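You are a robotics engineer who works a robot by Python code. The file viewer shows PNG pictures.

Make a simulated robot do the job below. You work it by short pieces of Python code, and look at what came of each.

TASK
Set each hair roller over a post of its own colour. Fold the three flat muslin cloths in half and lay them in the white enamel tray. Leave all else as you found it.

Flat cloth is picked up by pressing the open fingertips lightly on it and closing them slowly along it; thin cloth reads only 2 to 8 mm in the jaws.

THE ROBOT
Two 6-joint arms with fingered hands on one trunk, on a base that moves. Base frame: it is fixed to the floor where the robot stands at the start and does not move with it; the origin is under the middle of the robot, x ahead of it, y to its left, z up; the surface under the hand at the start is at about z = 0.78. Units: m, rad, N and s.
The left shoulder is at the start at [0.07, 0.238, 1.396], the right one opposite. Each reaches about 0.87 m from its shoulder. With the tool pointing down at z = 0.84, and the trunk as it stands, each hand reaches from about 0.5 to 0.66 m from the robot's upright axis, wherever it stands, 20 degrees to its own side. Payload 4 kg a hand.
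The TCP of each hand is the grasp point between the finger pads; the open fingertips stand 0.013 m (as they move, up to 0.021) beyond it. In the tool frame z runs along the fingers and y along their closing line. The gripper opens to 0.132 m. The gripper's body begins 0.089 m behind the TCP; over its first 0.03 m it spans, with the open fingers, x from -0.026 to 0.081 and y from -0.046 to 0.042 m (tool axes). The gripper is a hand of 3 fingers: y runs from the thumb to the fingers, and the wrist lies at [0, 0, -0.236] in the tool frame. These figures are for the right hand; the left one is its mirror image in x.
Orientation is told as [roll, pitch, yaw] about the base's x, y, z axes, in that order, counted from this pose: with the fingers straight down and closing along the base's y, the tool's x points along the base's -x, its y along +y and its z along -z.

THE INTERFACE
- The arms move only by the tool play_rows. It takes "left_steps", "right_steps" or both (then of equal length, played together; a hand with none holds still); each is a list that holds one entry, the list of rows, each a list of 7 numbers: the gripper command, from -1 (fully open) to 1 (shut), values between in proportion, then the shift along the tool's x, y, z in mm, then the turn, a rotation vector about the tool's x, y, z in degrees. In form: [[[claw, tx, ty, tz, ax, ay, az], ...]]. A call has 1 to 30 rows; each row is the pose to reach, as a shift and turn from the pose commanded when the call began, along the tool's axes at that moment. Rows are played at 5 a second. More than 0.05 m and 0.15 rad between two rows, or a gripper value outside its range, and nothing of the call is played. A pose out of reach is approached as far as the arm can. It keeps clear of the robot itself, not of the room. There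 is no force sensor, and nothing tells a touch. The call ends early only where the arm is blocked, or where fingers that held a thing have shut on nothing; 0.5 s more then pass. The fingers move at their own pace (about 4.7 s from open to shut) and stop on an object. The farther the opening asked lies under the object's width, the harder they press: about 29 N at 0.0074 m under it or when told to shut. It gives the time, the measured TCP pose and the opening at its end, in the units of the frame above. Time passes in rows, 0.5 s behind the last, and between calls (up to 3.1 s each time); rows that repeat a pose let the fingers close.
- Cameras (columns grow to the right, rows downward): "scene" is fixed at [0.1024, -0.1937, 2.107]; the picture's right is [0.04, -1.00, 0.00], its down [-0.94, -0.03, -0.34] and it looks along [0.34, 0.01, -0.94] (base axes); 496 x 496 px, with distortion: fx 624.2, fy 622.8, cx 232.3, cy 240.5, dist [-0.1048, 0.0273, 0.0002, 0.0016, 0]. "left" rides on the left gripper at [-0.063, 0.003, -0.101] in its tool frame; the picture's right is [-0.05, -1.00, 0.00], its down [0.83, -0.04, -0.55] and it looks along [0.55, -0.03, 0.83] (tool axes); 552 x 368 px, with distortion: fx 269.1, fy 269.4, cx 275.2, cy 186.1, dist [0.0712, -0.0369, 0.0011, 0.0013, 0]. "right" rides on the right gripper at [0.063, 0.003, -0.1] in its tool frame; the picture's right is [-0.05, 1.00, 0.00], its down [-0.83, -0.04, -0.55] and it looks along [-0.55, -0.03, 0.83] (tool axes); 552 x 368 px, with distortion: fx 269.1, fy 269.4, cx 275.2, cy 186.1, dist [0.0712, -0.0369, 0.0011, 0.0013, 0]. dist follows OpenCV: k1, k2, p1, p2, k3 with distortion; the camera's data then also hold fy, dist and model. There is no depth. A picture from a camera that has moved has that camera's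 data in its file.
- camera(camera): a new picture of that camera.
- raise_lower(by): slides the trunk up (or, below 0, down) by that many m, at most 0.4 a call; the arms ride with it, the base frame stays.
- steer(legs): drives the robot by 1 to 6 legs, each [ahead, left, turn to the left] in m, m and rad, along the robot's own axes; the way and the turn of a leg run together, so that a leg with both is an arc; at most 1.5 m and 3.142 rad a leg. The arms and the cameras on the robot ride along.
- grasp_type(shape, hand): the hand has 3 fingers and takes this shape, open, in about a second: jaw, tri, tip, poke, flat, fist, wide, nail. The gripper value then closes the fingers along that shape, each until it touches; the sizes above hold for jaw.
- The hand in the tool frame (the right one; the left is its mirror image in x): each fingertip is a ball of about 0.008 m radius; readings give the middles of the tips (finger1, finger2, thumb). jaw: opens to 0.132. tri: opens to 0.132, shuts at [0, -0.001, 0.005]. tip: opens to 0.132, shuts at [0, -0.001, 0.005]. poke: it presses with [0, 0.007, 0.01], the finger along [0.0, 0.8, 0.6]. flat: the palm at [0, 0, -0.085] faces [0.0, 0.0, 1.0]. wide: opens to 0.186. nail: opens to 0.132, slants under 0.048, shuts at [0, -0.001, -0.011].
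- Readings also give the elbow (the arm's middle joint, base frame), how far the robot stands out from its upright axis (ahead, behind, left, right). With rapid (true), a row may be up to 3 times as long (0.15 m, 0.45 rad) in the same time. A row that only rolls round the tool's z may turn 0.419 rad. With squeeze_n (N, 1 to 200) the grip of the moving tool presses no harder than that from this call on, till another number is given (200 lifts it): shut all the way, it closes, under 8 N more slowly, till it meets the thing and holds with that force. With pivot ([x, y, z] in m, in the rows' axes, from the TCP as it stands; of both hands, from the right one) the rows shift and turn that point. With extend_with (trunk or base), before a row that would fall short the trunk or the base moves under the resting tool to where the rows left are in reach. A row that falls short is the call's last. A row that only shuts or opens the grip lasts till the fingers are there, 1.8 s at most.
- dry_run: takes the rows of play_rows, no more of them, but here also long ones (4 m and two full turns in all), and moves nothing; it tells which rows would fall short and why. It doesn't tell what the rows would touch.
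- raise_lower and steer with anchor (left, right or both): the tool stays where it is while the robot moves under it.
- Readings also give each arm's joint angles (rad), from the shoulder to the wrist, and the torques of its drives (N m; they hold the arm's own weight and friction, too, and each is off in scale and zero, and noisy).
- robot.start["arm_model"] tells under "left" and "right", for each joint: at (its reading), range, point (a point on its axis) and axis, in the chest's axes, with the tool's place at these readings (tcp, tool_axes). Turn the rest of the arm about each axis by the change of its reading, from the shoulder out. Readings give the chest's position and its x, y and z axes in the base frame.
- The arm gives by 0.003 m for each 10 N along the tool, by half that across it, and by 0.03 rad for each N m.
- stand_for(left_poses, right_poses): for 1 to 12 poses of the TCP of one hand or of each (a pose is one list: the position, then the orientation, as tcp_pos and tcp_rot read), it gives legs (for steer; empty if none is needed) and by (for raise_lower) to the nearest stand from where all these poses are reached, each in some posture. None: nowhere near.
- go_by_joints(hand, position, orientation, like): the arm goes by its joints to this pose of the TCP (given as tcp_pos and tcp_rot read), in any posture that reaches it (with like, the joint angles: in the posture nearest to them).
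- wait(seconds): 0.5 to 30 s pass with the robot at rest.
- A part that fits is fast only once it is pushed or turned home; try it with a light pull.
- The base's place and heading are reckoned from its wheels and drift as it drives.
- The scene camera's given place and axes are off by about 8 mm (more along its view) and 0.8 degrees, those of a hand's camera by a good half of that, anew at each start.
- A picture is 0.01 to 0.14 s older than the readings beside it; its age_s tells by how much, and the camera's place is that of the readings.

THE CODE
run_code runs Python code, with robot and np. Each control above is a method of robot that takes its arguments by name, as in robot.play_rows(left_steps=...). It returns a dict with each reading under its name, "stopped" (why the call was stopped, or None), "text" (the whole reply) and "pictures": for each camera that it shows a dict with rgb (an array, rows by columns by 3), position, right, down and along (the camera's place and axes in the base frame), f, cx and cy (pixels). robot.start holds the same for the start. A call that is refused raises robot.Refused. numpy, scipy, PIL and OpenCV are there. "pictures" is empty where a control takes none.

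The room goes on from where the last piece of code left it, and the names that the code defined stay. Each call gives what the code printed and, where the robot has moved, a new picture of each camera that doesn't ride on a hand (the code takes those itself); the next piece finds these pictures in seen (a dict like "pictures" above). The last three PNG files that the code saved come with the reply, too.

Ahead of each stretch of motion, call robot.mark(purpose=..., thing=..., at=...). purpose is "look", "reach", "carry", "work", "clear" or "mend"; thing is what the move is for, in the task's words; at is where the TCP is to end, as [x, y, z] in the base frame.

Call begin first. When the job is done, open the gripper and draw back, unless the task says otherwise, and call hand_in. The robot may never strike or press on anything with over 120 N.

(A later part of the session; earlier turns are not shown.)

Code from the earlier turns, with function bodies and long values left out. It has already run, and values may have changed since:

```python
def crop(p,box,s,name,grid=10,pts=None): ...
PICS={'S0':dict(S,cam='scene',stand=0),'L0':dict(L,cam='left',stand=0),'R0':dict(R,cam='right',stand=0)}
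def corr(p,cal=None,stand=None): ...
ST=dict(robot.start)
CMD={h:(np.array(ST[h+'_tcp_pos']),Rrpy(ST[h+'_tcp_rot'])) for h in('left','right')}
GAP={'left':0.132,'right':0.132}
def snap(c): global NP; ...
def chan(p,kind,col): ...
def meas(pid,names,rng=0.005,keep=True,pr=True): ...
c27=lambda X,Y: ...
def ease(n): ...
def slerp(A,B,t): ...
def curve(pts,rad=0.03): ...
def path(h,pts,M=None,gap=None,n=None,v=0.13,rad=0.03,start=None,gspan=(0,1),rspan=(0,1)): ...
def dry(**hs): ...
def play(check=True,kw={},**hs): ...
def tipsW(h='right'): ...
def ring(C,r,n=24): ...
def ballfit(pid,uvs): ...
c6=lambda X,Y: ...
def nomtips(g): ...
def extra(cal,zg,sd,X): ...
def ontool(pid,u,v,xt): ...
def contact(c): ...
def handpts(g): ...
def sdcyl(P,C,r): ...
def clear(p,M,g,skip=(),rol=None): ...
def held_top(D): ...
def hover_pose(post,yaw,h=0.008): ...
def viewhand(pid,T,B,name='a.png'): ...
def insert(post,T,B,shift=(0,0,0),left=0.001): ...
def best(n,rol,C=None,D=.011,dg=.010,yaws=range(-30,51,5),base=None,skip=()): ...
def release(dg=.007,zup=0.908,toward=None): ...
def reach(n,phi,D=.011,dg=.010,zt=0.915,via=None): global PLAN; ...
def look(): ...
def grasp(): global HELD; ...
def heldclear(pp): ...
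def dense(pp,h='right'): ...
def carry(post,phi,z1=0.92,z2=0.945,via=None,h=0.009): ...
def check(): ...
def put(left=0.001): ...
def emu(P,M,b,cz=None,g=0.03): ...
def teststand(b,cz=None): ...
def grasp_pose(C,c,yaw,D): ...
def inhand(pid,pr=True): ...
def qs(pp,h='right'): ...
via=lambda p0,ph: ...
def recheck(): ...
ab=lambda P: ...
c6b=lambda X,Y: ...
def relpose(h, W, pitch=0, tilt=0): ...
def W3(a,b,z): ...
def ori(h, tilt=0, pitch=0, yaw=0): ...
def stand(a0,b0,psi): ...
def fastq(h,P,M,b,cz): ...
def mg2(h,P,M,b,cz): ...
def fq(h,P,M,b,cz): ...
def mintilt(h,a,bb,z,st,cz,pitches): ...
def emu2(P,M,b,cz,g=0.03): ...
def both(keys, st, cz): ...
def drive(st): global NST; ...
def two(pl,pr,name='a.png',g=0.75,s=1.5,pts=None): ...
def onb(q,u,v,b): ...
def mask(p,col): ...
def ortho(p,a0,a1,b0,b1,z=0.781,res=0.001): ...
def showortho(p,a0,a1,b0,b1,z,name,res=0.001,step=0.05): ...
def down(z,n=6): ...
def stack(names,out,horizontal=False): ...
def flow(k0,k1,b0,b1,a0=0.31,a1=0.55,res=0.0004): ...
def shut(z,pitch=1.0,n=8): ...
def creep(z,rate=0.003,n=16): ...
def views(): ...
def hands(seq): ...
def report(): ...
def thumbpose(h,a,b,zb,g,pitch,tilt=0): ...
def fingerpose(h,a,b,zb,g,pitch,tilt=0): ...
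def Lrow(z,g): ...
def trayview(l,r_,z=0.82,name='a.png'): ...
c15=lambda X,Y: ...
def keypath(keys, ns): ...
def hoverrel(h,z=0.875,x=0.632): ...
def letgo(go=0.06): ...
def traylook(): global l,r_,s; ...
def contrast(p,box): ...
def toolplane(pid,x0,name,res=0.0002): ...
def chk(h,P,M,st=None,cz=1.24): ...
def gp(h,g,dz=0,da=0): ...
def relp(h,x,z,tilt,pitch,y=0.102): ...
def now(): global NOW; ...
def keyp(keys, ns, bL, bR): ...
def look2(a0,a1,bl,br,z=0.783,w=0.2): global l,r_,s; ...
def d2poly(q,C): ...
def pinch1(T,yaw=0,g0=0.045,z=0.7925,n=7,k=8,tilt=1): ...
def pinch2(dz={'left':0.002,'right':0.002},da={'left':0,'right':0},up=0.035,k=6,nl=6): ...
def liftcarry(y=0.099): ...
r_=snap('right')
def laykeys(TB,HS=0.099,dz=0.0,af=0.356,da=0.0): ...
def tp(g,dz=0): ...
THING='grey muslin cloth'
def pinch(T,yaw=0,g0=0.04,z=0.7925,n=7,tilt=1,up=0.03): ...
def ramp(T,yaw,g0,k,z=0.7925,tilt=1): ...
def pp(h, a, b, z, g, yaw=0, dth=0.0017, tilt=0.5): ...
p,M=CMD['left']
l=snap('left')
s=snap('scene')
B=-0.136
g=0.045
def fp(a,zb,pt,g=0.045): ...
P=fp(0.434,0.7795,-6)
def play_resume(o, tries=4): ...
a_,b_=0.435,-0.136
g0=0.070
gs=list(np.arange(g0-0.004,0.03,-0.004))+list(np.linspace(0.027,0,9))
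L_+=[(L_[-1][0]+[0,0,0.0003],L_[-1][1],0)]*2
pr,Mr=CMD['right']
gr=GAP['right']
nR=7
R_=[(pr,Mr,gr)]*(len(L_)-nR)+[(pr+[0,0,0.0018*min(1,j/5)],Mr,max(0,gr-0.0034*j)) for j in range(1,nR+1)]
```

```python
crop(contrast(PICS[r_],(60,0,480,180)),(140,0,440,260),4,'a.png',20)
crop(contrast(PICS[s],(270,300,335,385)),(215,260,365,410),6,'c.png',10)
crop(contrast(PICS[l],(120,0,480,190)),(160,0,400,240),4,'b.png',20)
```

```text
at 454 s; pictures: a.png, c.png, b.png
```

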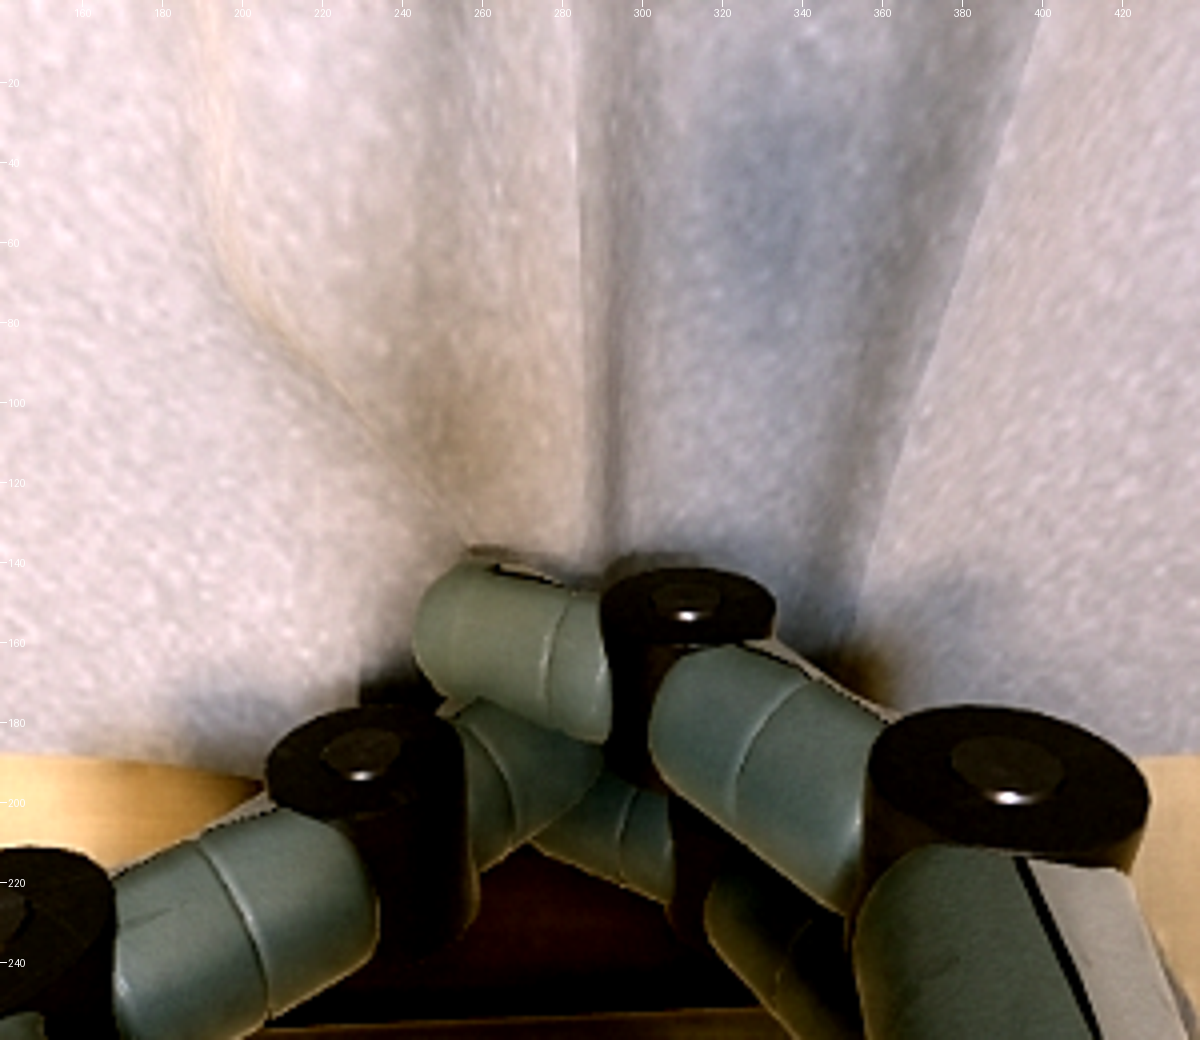

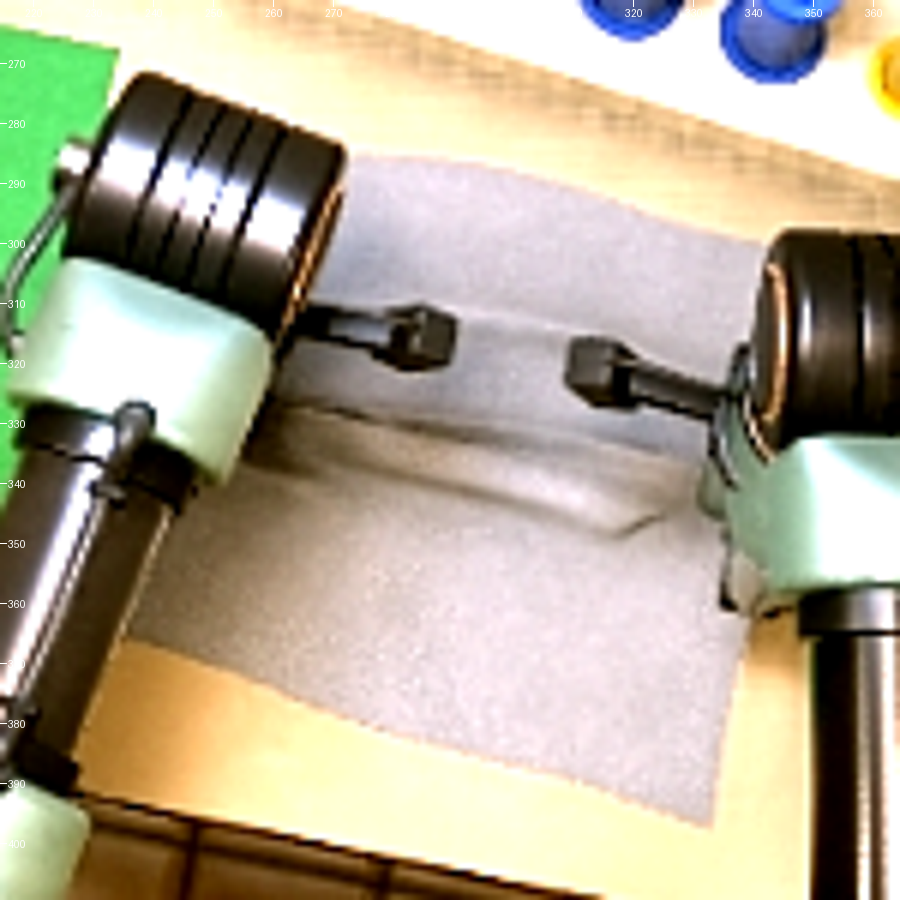

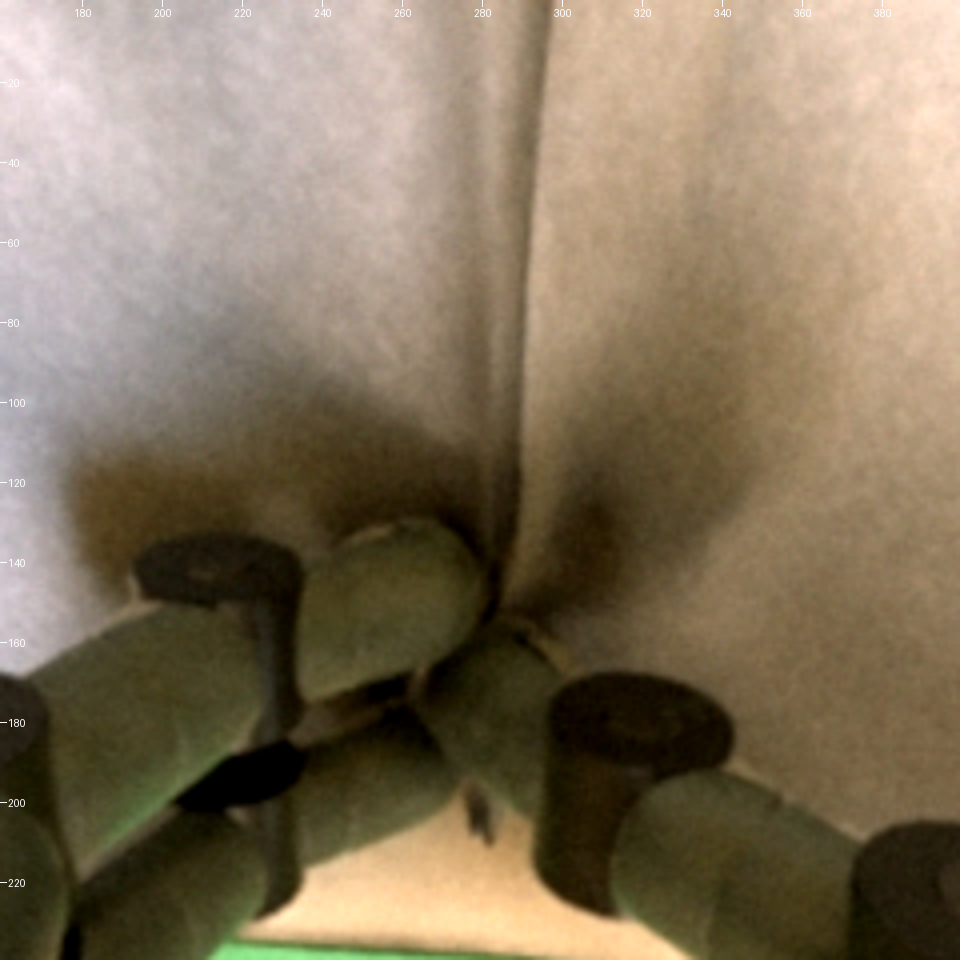

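```python
p,M=CMD['right'];P=W3(0.425,-0.330,0.83)
R_=[(p+[0,0,0.003],M,0.006)]
R_+=path('right',[p+[0,0,0.022],P],pp('right',0,0,0,0.068,0,0.0012)[1],0.068,n=11,rad=0.01,start=R_[-1])
robot.mark(purpose='mend',thing=THING,at=P.tolist())
play(right=R_)
r_=snap('right');crop(contrast(PICS[r_],(60,0,480,170)),(20,0,532,260),3,'a.png',20)
showortho(contrast(corr(PICS[r_]),(60,0,480,170)),0.29,0.56,-0.39,-0.25,0.783,'b.png',0.0003,0.02)
print(ST['left_finger_gap'])
```

```text
right t 457.4 pos [ 0.3658 -0.3953  0.8284] err mm [ 0.5 -0.2 -1.6] deg [ 0.32  0.07 -0.11] gap 0.0668 cz 1.2405
0.0043
at 457 s; pictures: scene, a.png, b.png
```

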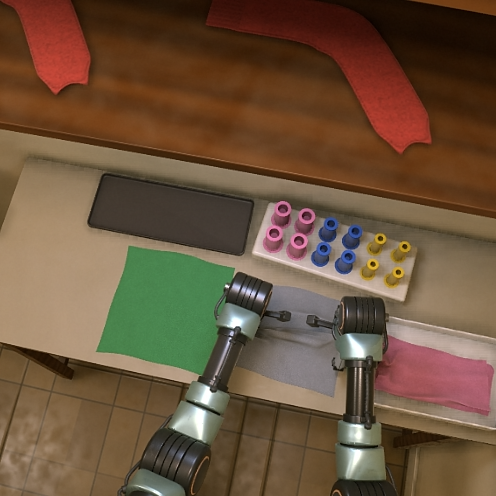

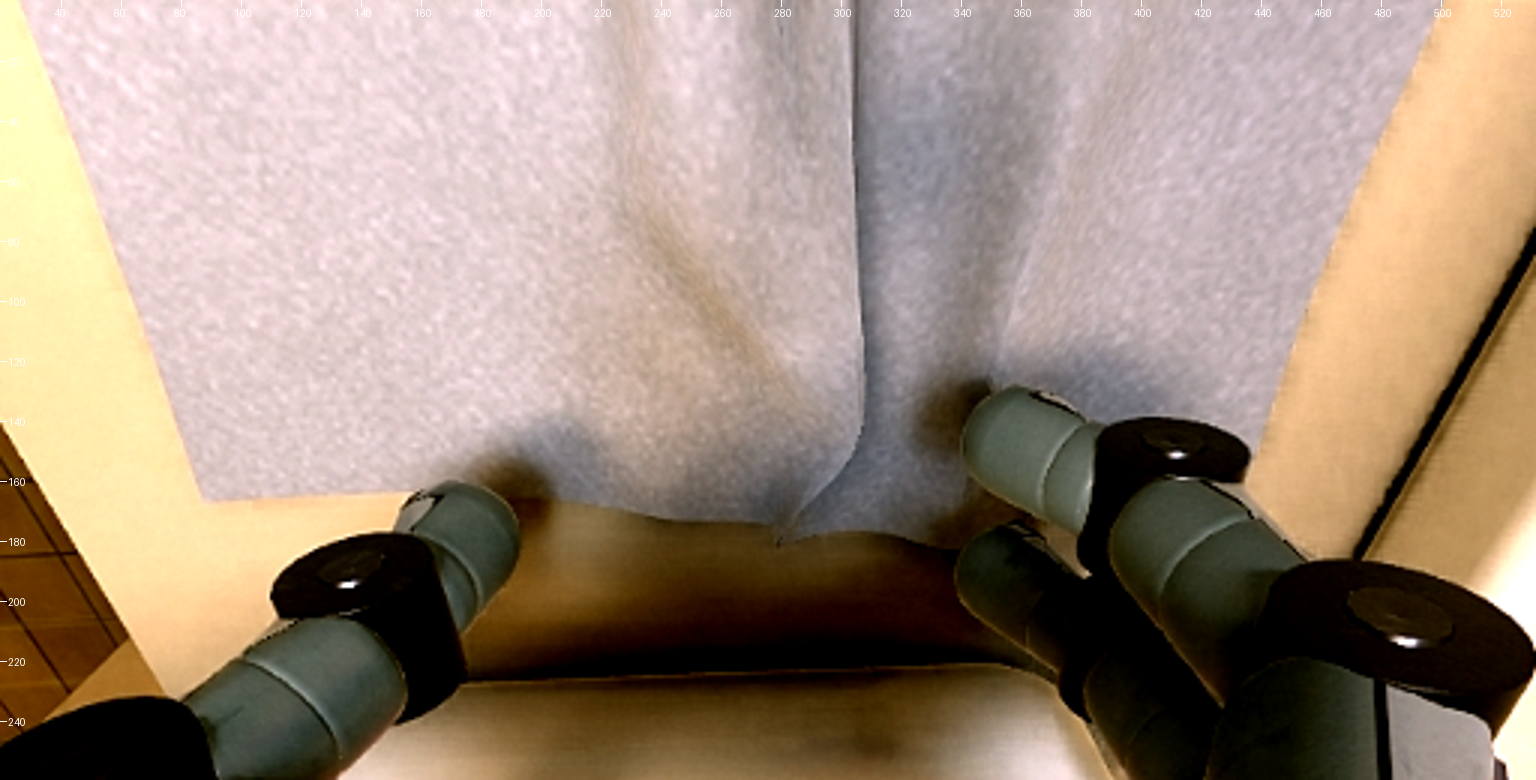

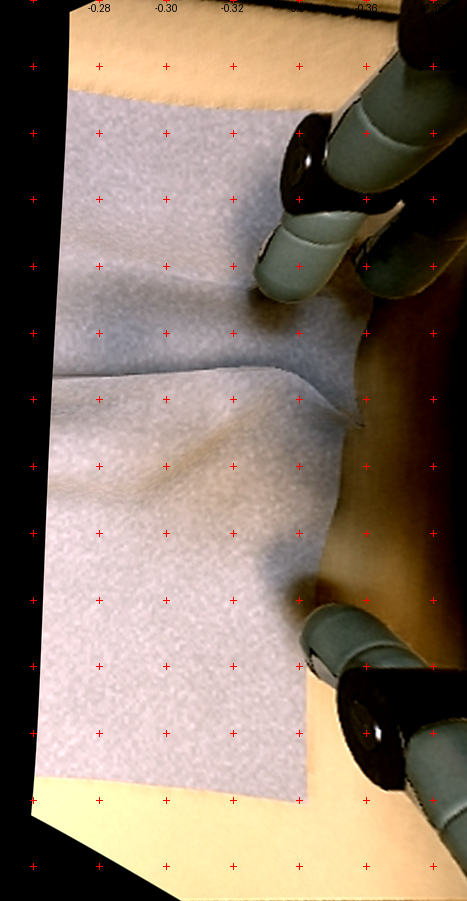

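```python
def closing(h,a_,b_,g0,yaw,z=0.7927,dth=0.0012):
    gs=list(np.arange(g0-0.004,0.03,-0.004))+list(np.linspace(0.027,0,9))
    o=[pp(h,a_,b_,z+0.0012*np.clip((0.016-g)/0.016,0,1),g,yaw,dth*min(1,(g+0.017)/0.04)) for g in gs]
    return o+[(o[-1][0]+[0,0,0.0003],o[-1][1],0)]*2
a_,b_=0.426,-0.331;g0=0.062
P=pp('right',a_,b_,0.7927,g0,0,0.0012)
R_=path('right',[P[0]],P[1],g0,n=5,gspan=(0,0.3))+closing('right',a_,b_,g0,0)
robot.mark(purpose='mend',thing=THING,at=R_[-1][0].tolist())
play_resume({'right':R_})
for h in CMD: print(h,[ab(t).round(4) for t in tipsW(h)])
o={h:path(h,[CMD[h][0]+[0,0,0.03]],None,0,n=5) for h in CMD}
robot.mark(purpose='work',thing=THING,at=o['right'][-1][0].tolist())
play(**o)
look2(0.30,0.57,-0.135,-0.337)
crop(contrast(PICS[s],(270,300,335,385)),(215,260,365,410),6,'c.png',10)
```

```text
right t 463.2 pos [ 0.3669 -0.3967  0.7934] err mm [ 0.8 -0.5 -0.8] deg [ 0.08 -0.34 -0.01] gap 0.0085 cz 1.2405
left [array([ 0.4419, -0.1485,  0.7901]), array([ 0.4435, -0.1246,  0.7899]), array([ 0.4312, -0.1366,  0.7929])]
right [array([ 0.435 , -0.3191,  0.7902]), array([ 0.4354, -0.3427,  0.7903]), array([ 0.4216, -0.3306,  0.7918])]
left t 465.2 pos [ 0.4069 -0.2052  0.823 ] err mm [ 0.   0.1 -1.5] deg [ 0.07 -0.17 -0.2 ] gap 0.0041 cz 1.2405
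right t 465.2 pos [ 0.367  -0.3967  0.8223] err mm [ 0.9 -0.5 -1.9] deg [ 0.1  -0.17 -0.12] gap 0.0083 cz 1.2405
at 465 s; pictures: scene, a.png, b.png, c.png
```

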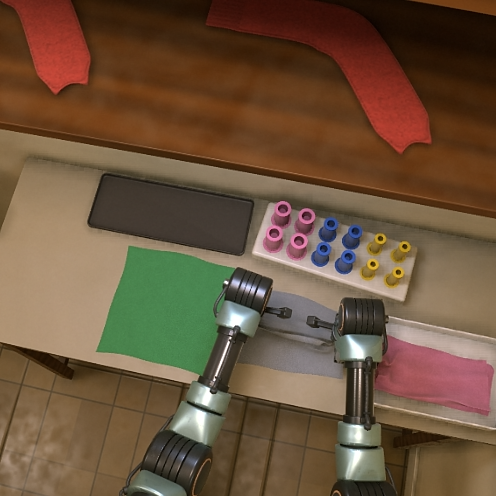

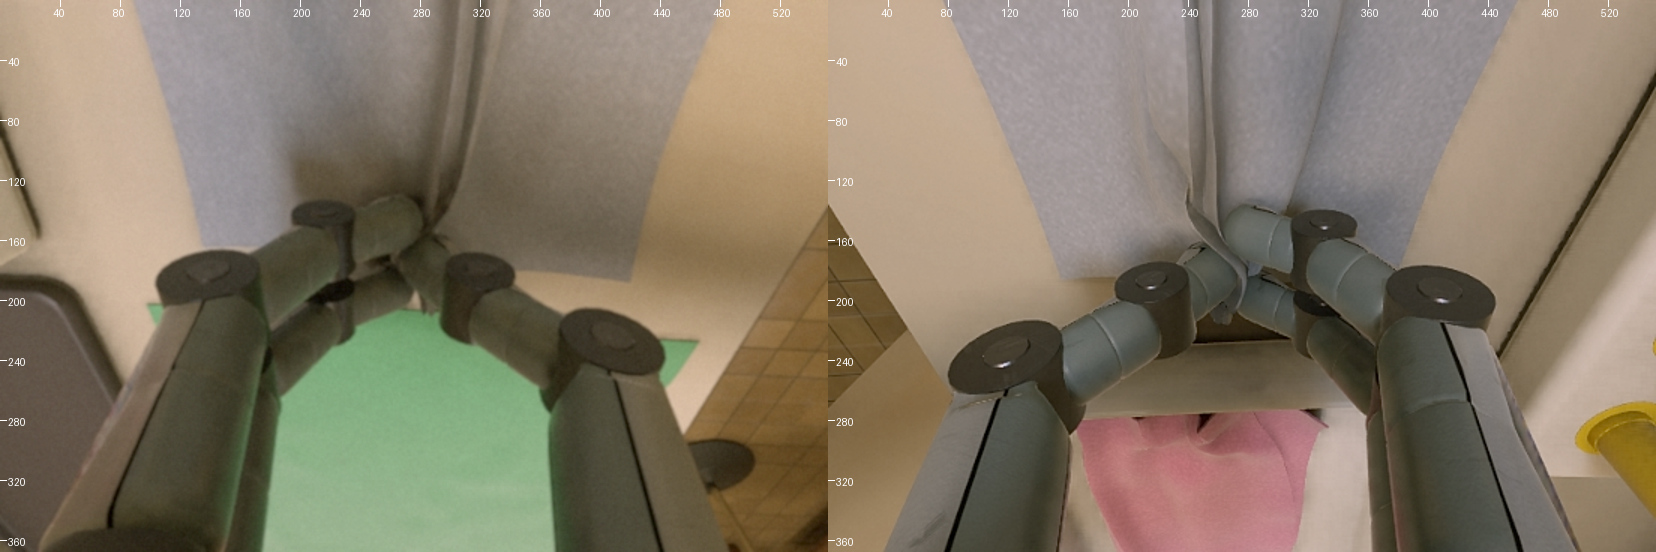

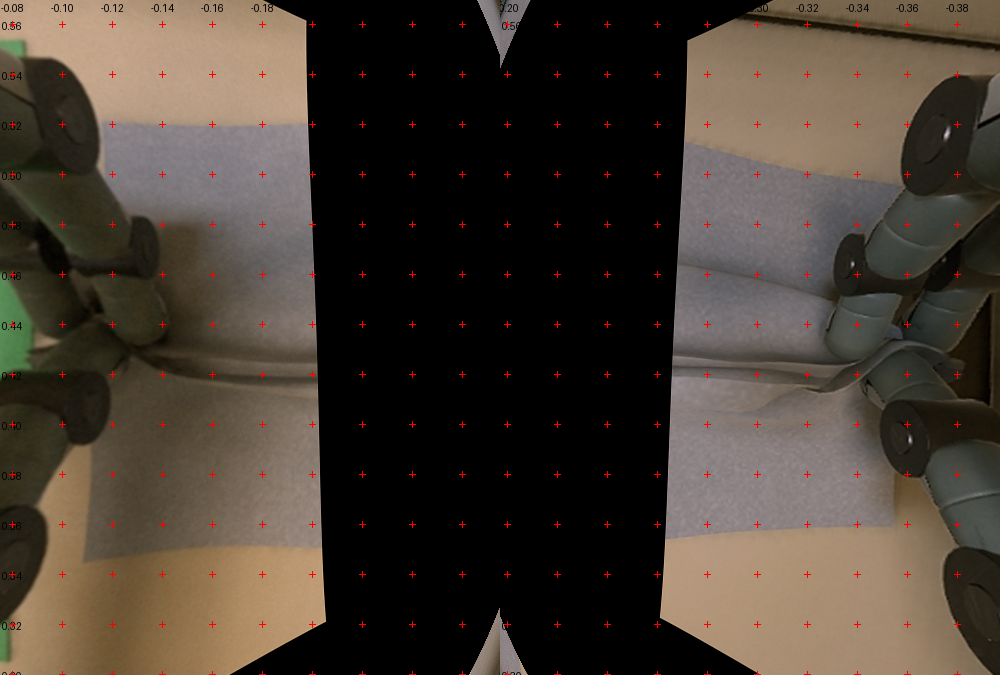

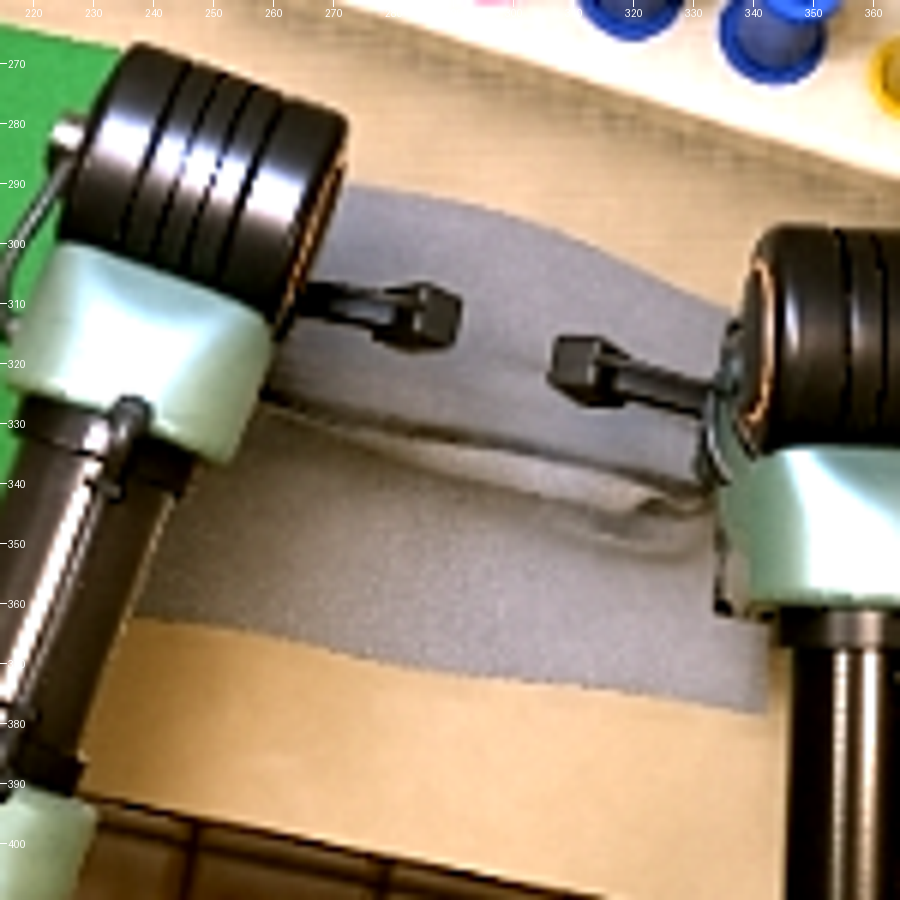

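```python
print(np.linalg.norm(CMD['left'][0]-CMD['right'][0]))
liftcarry(0.0975)
robot.mark(purpose='carry',thing=THING,at=W3(0.385,-0.645,0.975).tolist())
drive(stand(-0.230,-0.343,-17.5));now()
for h in CMD: print(h,ab(CMD[h][0]).round(4),ST[h+'_finger_gap'])
l=snap('left');r_=snap('right');s=snap('scene');two(l,r_,'c.png')
trayview(l,r_);crop(PICS[s],(346,280,496,440),6,'b.png',10)
```

```text
0.1952078123436662
left t 467.8 pos [ 0.4501 -0.2115  0.9733] err mm [ 0.1  0.3 -1.7] deg [-0.08  0.13  0.07] gap 0.0041 cz 1.2405
right t 467.8 pos [ 0.4192 -0.4048  0.9732] err mm [ 1.2 -0.7 -1.8] deg [-0.13  0.02 -0.1 ] gap 0.0083 cz 1.2405
t 470.2 base a,b [-0.2313 -0.3435] psi -17.4 stopped None
left [ 0.4436 -0.4536  0.9728] 0.004
right [ 0.3856 -0.6396  0.9728] 0.0081
at 471 s; pictures: scene, c.png, a.png, b.png
```

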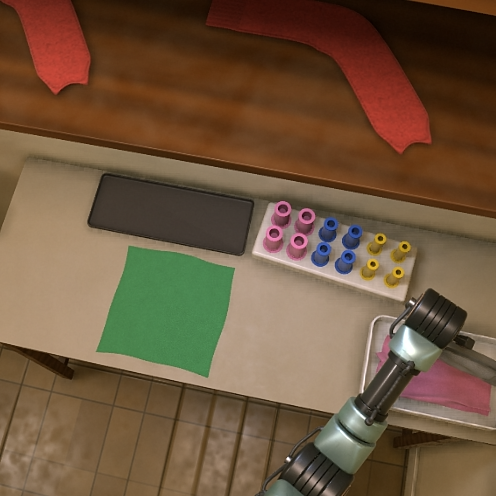

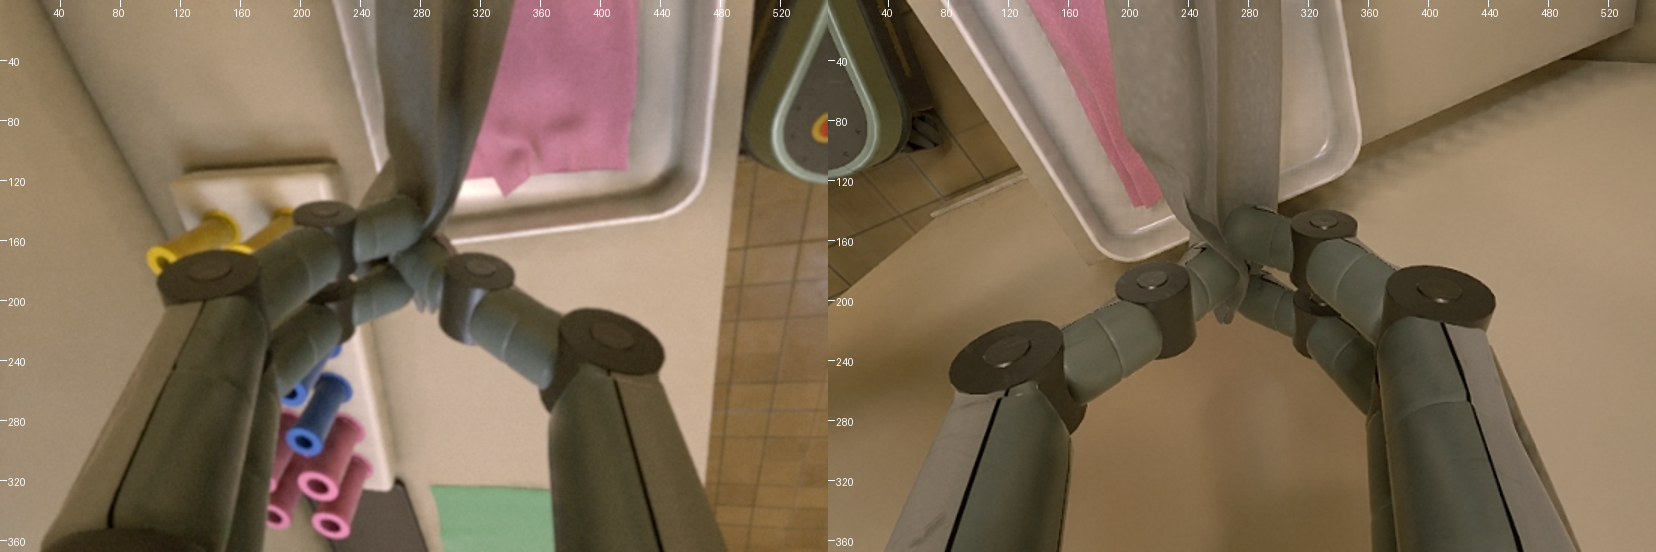

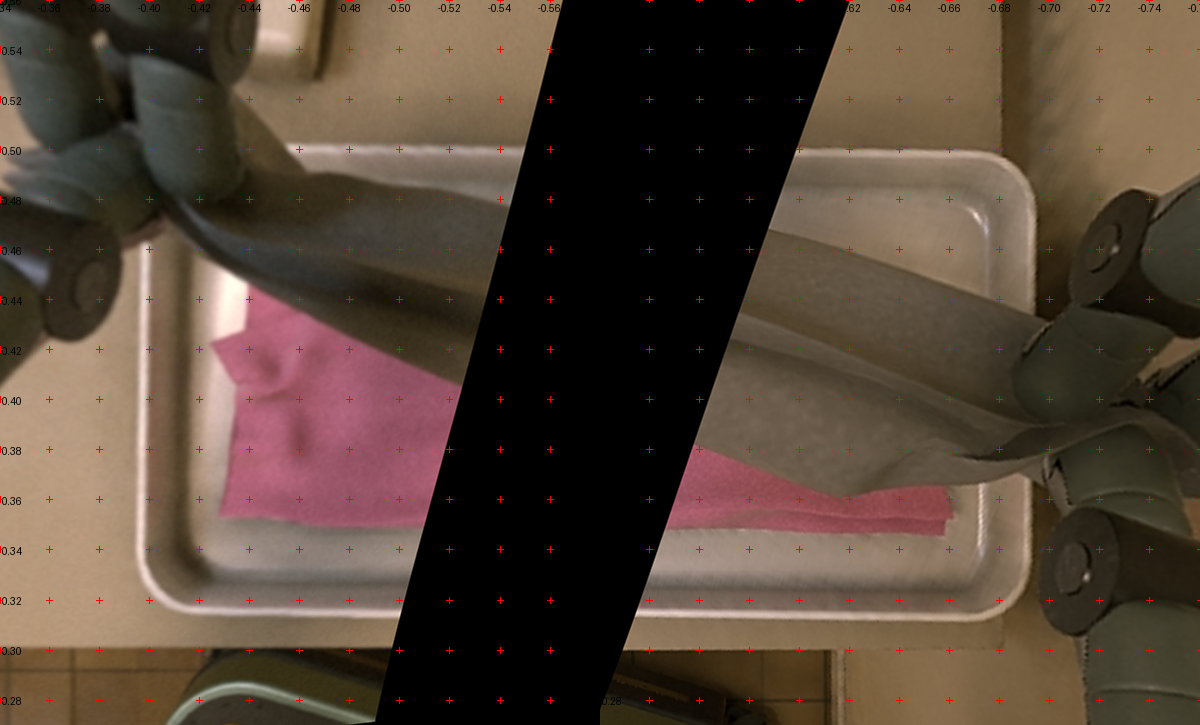

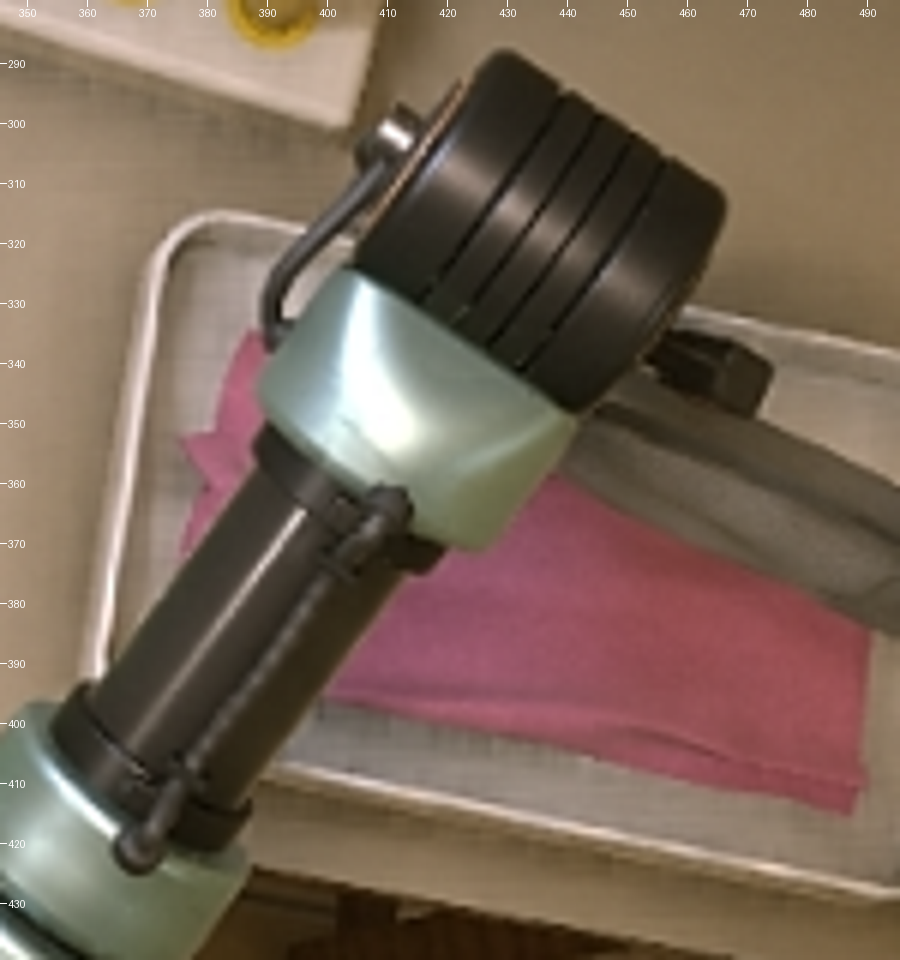

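```python
def kp2(K,ns,TB,HS):
    o={}
    for h,s_ in(('right',-1),('left',1)):
        KK=[(*CMD[h],0)]+[(W3(k[0],TB+s_*HS,k[1]),ori(h,k[2],k[3]),0) for k in K[h]]
        T=np.r_[0,np.cumsum(ns)];N=int(T[-1]);o[h]=[]
        u=np.arange(1,N+1)/N;u=0.7*u+0.3*ease(N)
        for t in u*N:
            j=min(np.searchsorted(T,t-1e-9,side='left')-1,len(ns)-1);f=(t-T[j])/ns[j];A,B=KK[j],KK[j+1]
            o[h].append((A[0]+(B[0]-A[0])*f,slerp(A[1],B[1],f),0))
        print(h,[float(chk(h,*k[:2])) for k in KK[1:]])
    return o
K={'right':[(0.512,0.962,-1,31),(0.526,0.93,-1,39),(0.526,0.892,-1,44)],'left':[(0.512,0.966,6,16),(0.519,0.935,6,20),(0.519,0.902,6,23)]}
o=kp2(K,[8,2,3],-0.544,0.0975)
robot.mark(purpose='carry',thing=THING,at=W3(0.365,-0.6415,0.812).tolist())
play(**o)
l=snap('left');r_=snap('right');s=snap('scene');two(l,r_,'c.png')
crop(PICS[s],(376,280,496,400),8,'b.png',10)
```

```text
right [0.06, 0.089, 0.101]
left [0.155, 0.168, 0.139]
right t 474.3 pos [ 0.413  -0.7193  0.8919] err mm [-1.  -0.4 -0.1] deg [0.18 0.2  0.01] gap 0.0077 cz 1.2405
left t 474.3 pos [ 0.4389 -0.525   0.9022] err mm [-0.1  0.4  0.2] deg [ 0.03  0.02 -0.05] gap 0.004 cz 1.2405
at 475 s; pictures: scene, c.png, b.png
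```

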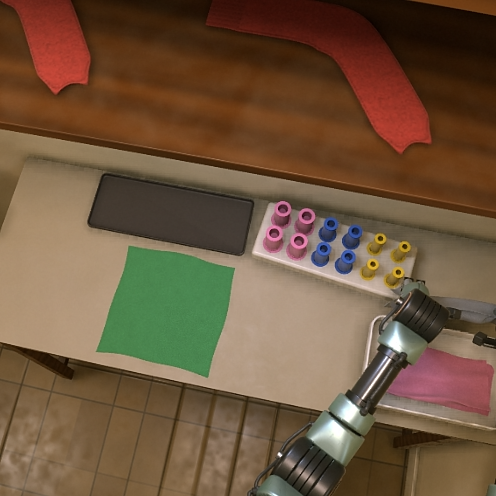

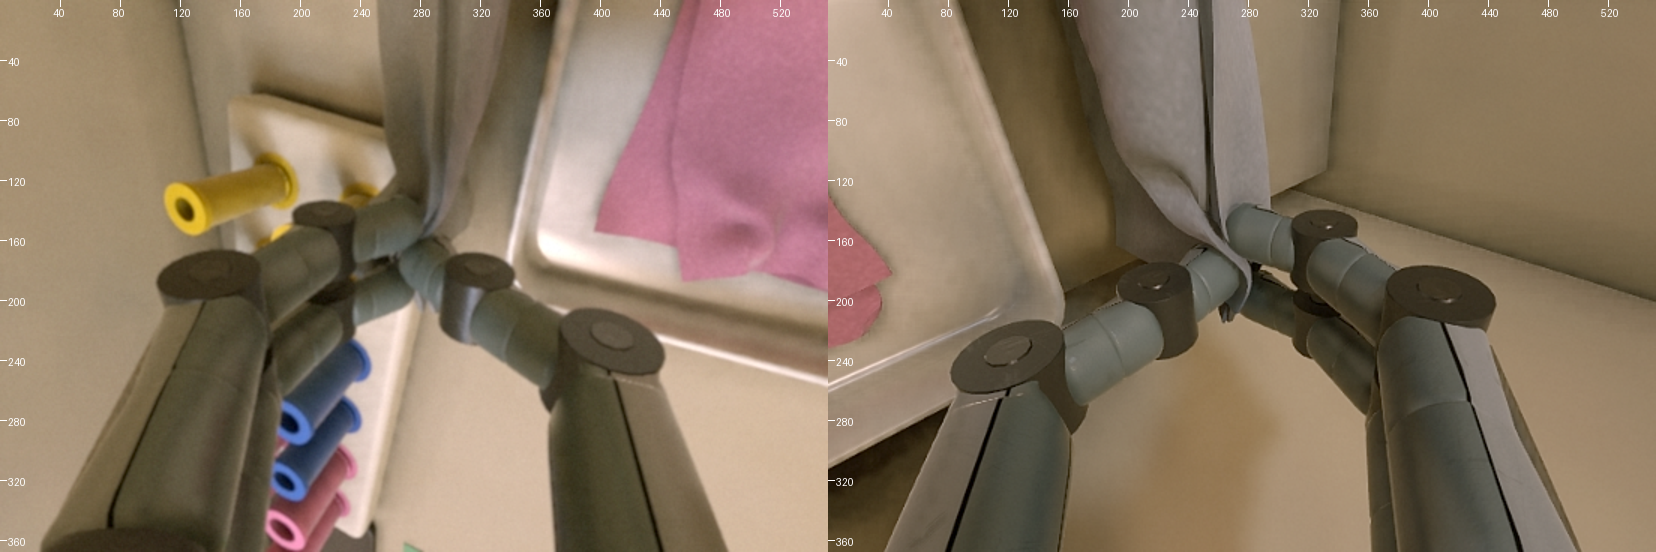

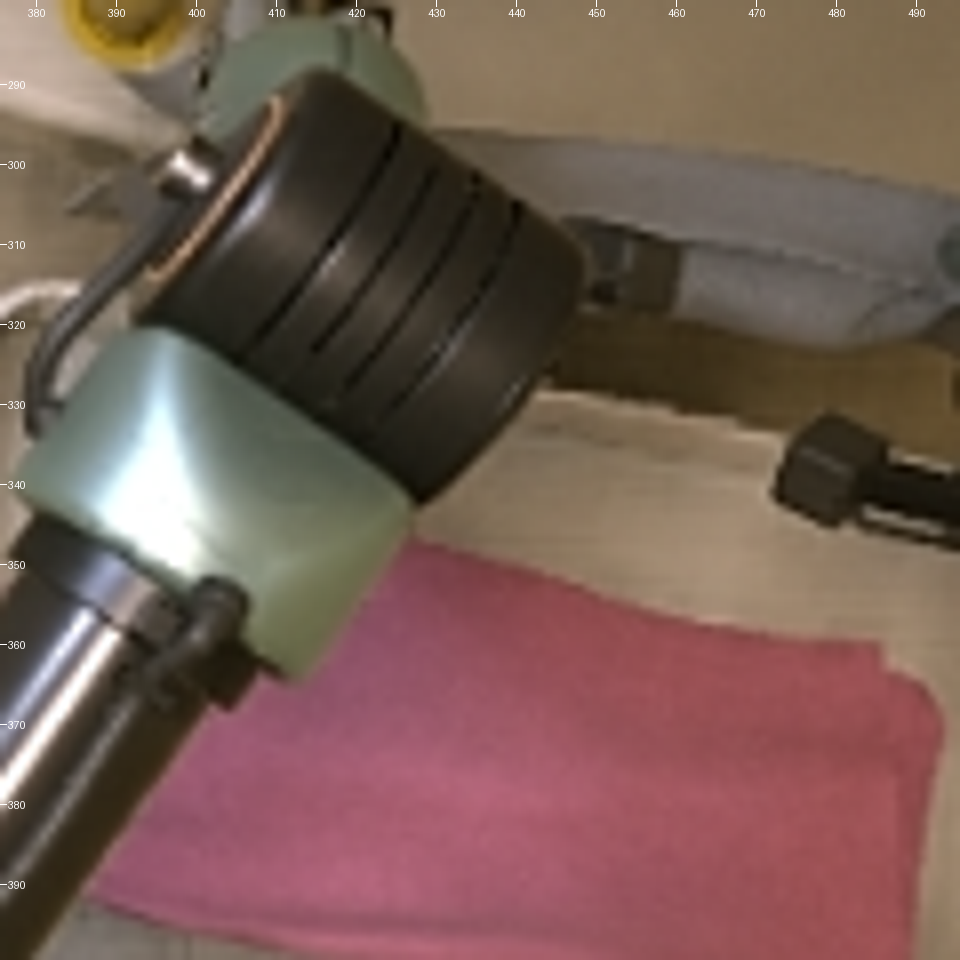

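```python
K={'right':[(0.47,0.868,-1,30),(0.415,0.838,-1,17),(0.385,0.820,-1,13),(0.364,0.810,-1,11)],'left':[(0.47,0.873,10,13),(0.415,0.84,14,7),(0.385,0.822,17,5),(0.364,0.812,20,4)]}
o=kp2(K,[5,4,3,3],-0.544,0.0975)
play(**o)
traylook()
showortho(corr(PICS[s]),0.28,0.54,-0.74,-0.36,0.795,'c.png',0.0004,0.02)
```

```text
right [0.103, 0.093, 0.071, 0.051]
left [0.128, 0.072, 0.038, 0.017]
right t 478.7 pos [ 0.2542 -0.6927  0.8099] err mm [ 0.  -0.3 -0.1] deg [-0.24 -0.08  0.03] gap 0.0076 cz 1.2405
left t 478.7 pos [ 0.2861 -0.4997  0.8124] err mm [0.  0.3 0.4] deg [0.14 0.04 0.12] gap 0.004 cz 1.2405
at 479 s; pictures: scene, a.png, b.png, c.png
```

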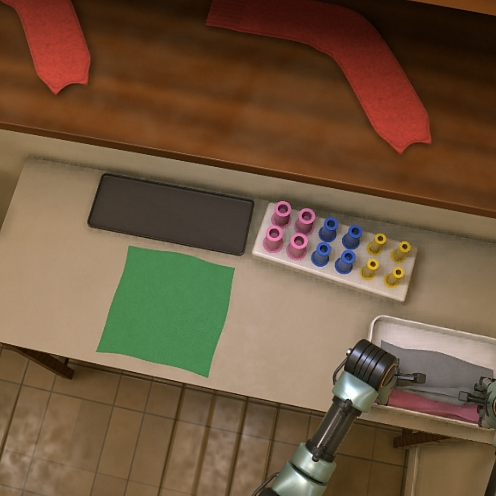

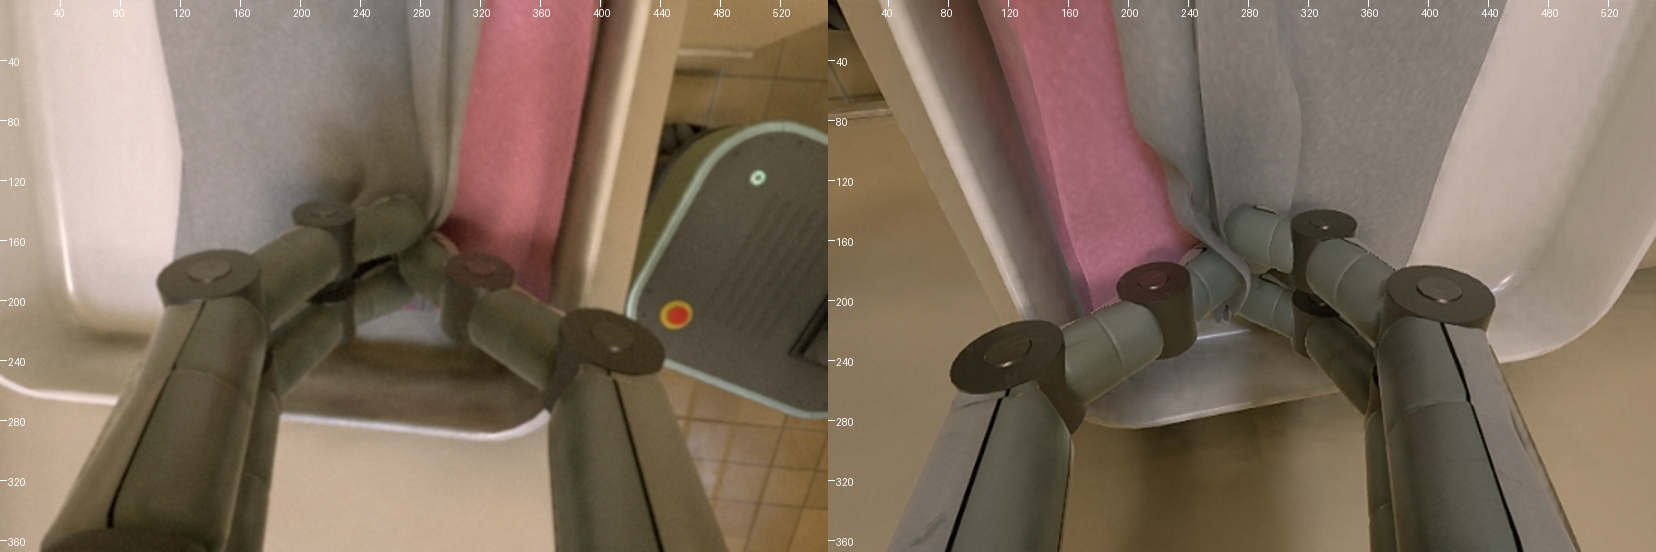

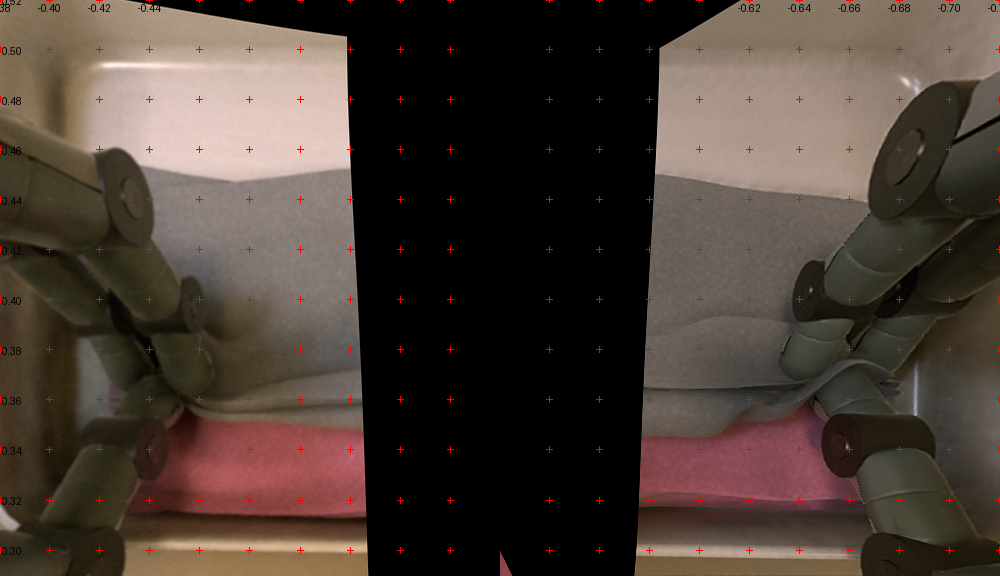

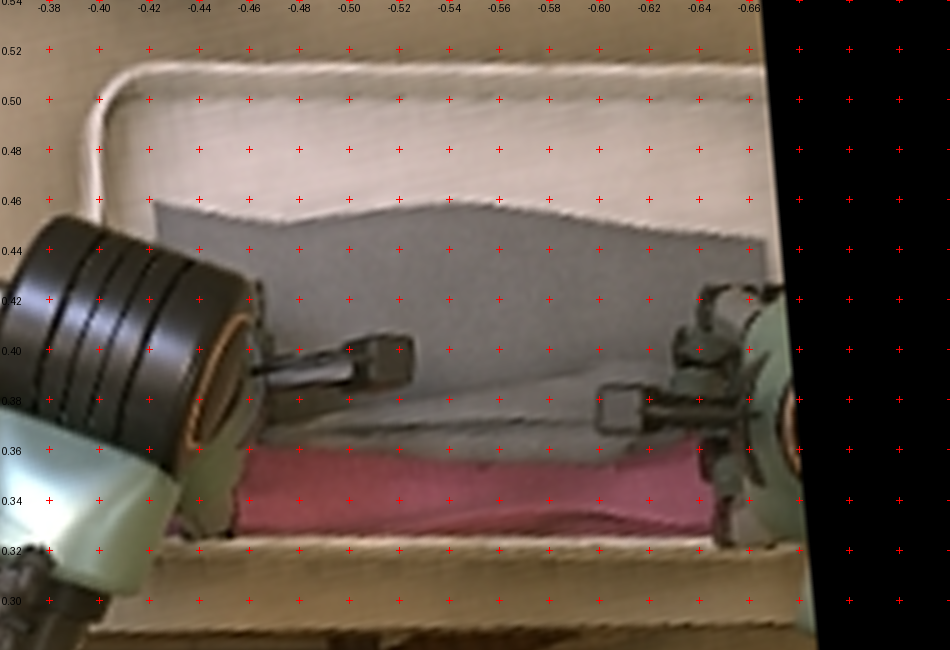

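```python
letgo(0.06)
traylook()
showortho(corr(PICS[s]),0.28,0.54,-0.74,-0.36,0.795,'c.png',0.0004,0.02)
```

```text
left t 481.9 pos [ 0.3248 -0.4966  0.8749] err mm [ 0.   0.2 -0.1] deg [-0.11  0.05  0.1 ] gap 0.059 cz 1.2405
right t 481.9 pos [ 0.234  -0.6753  0.8751] err mm [-0.5  0.   0.1] deg [ 0.11 -0.05 -0.07] gap 0.0592 cz 1.2405
at 482 s; pictures: scene, a.png, b.png, c.png
```

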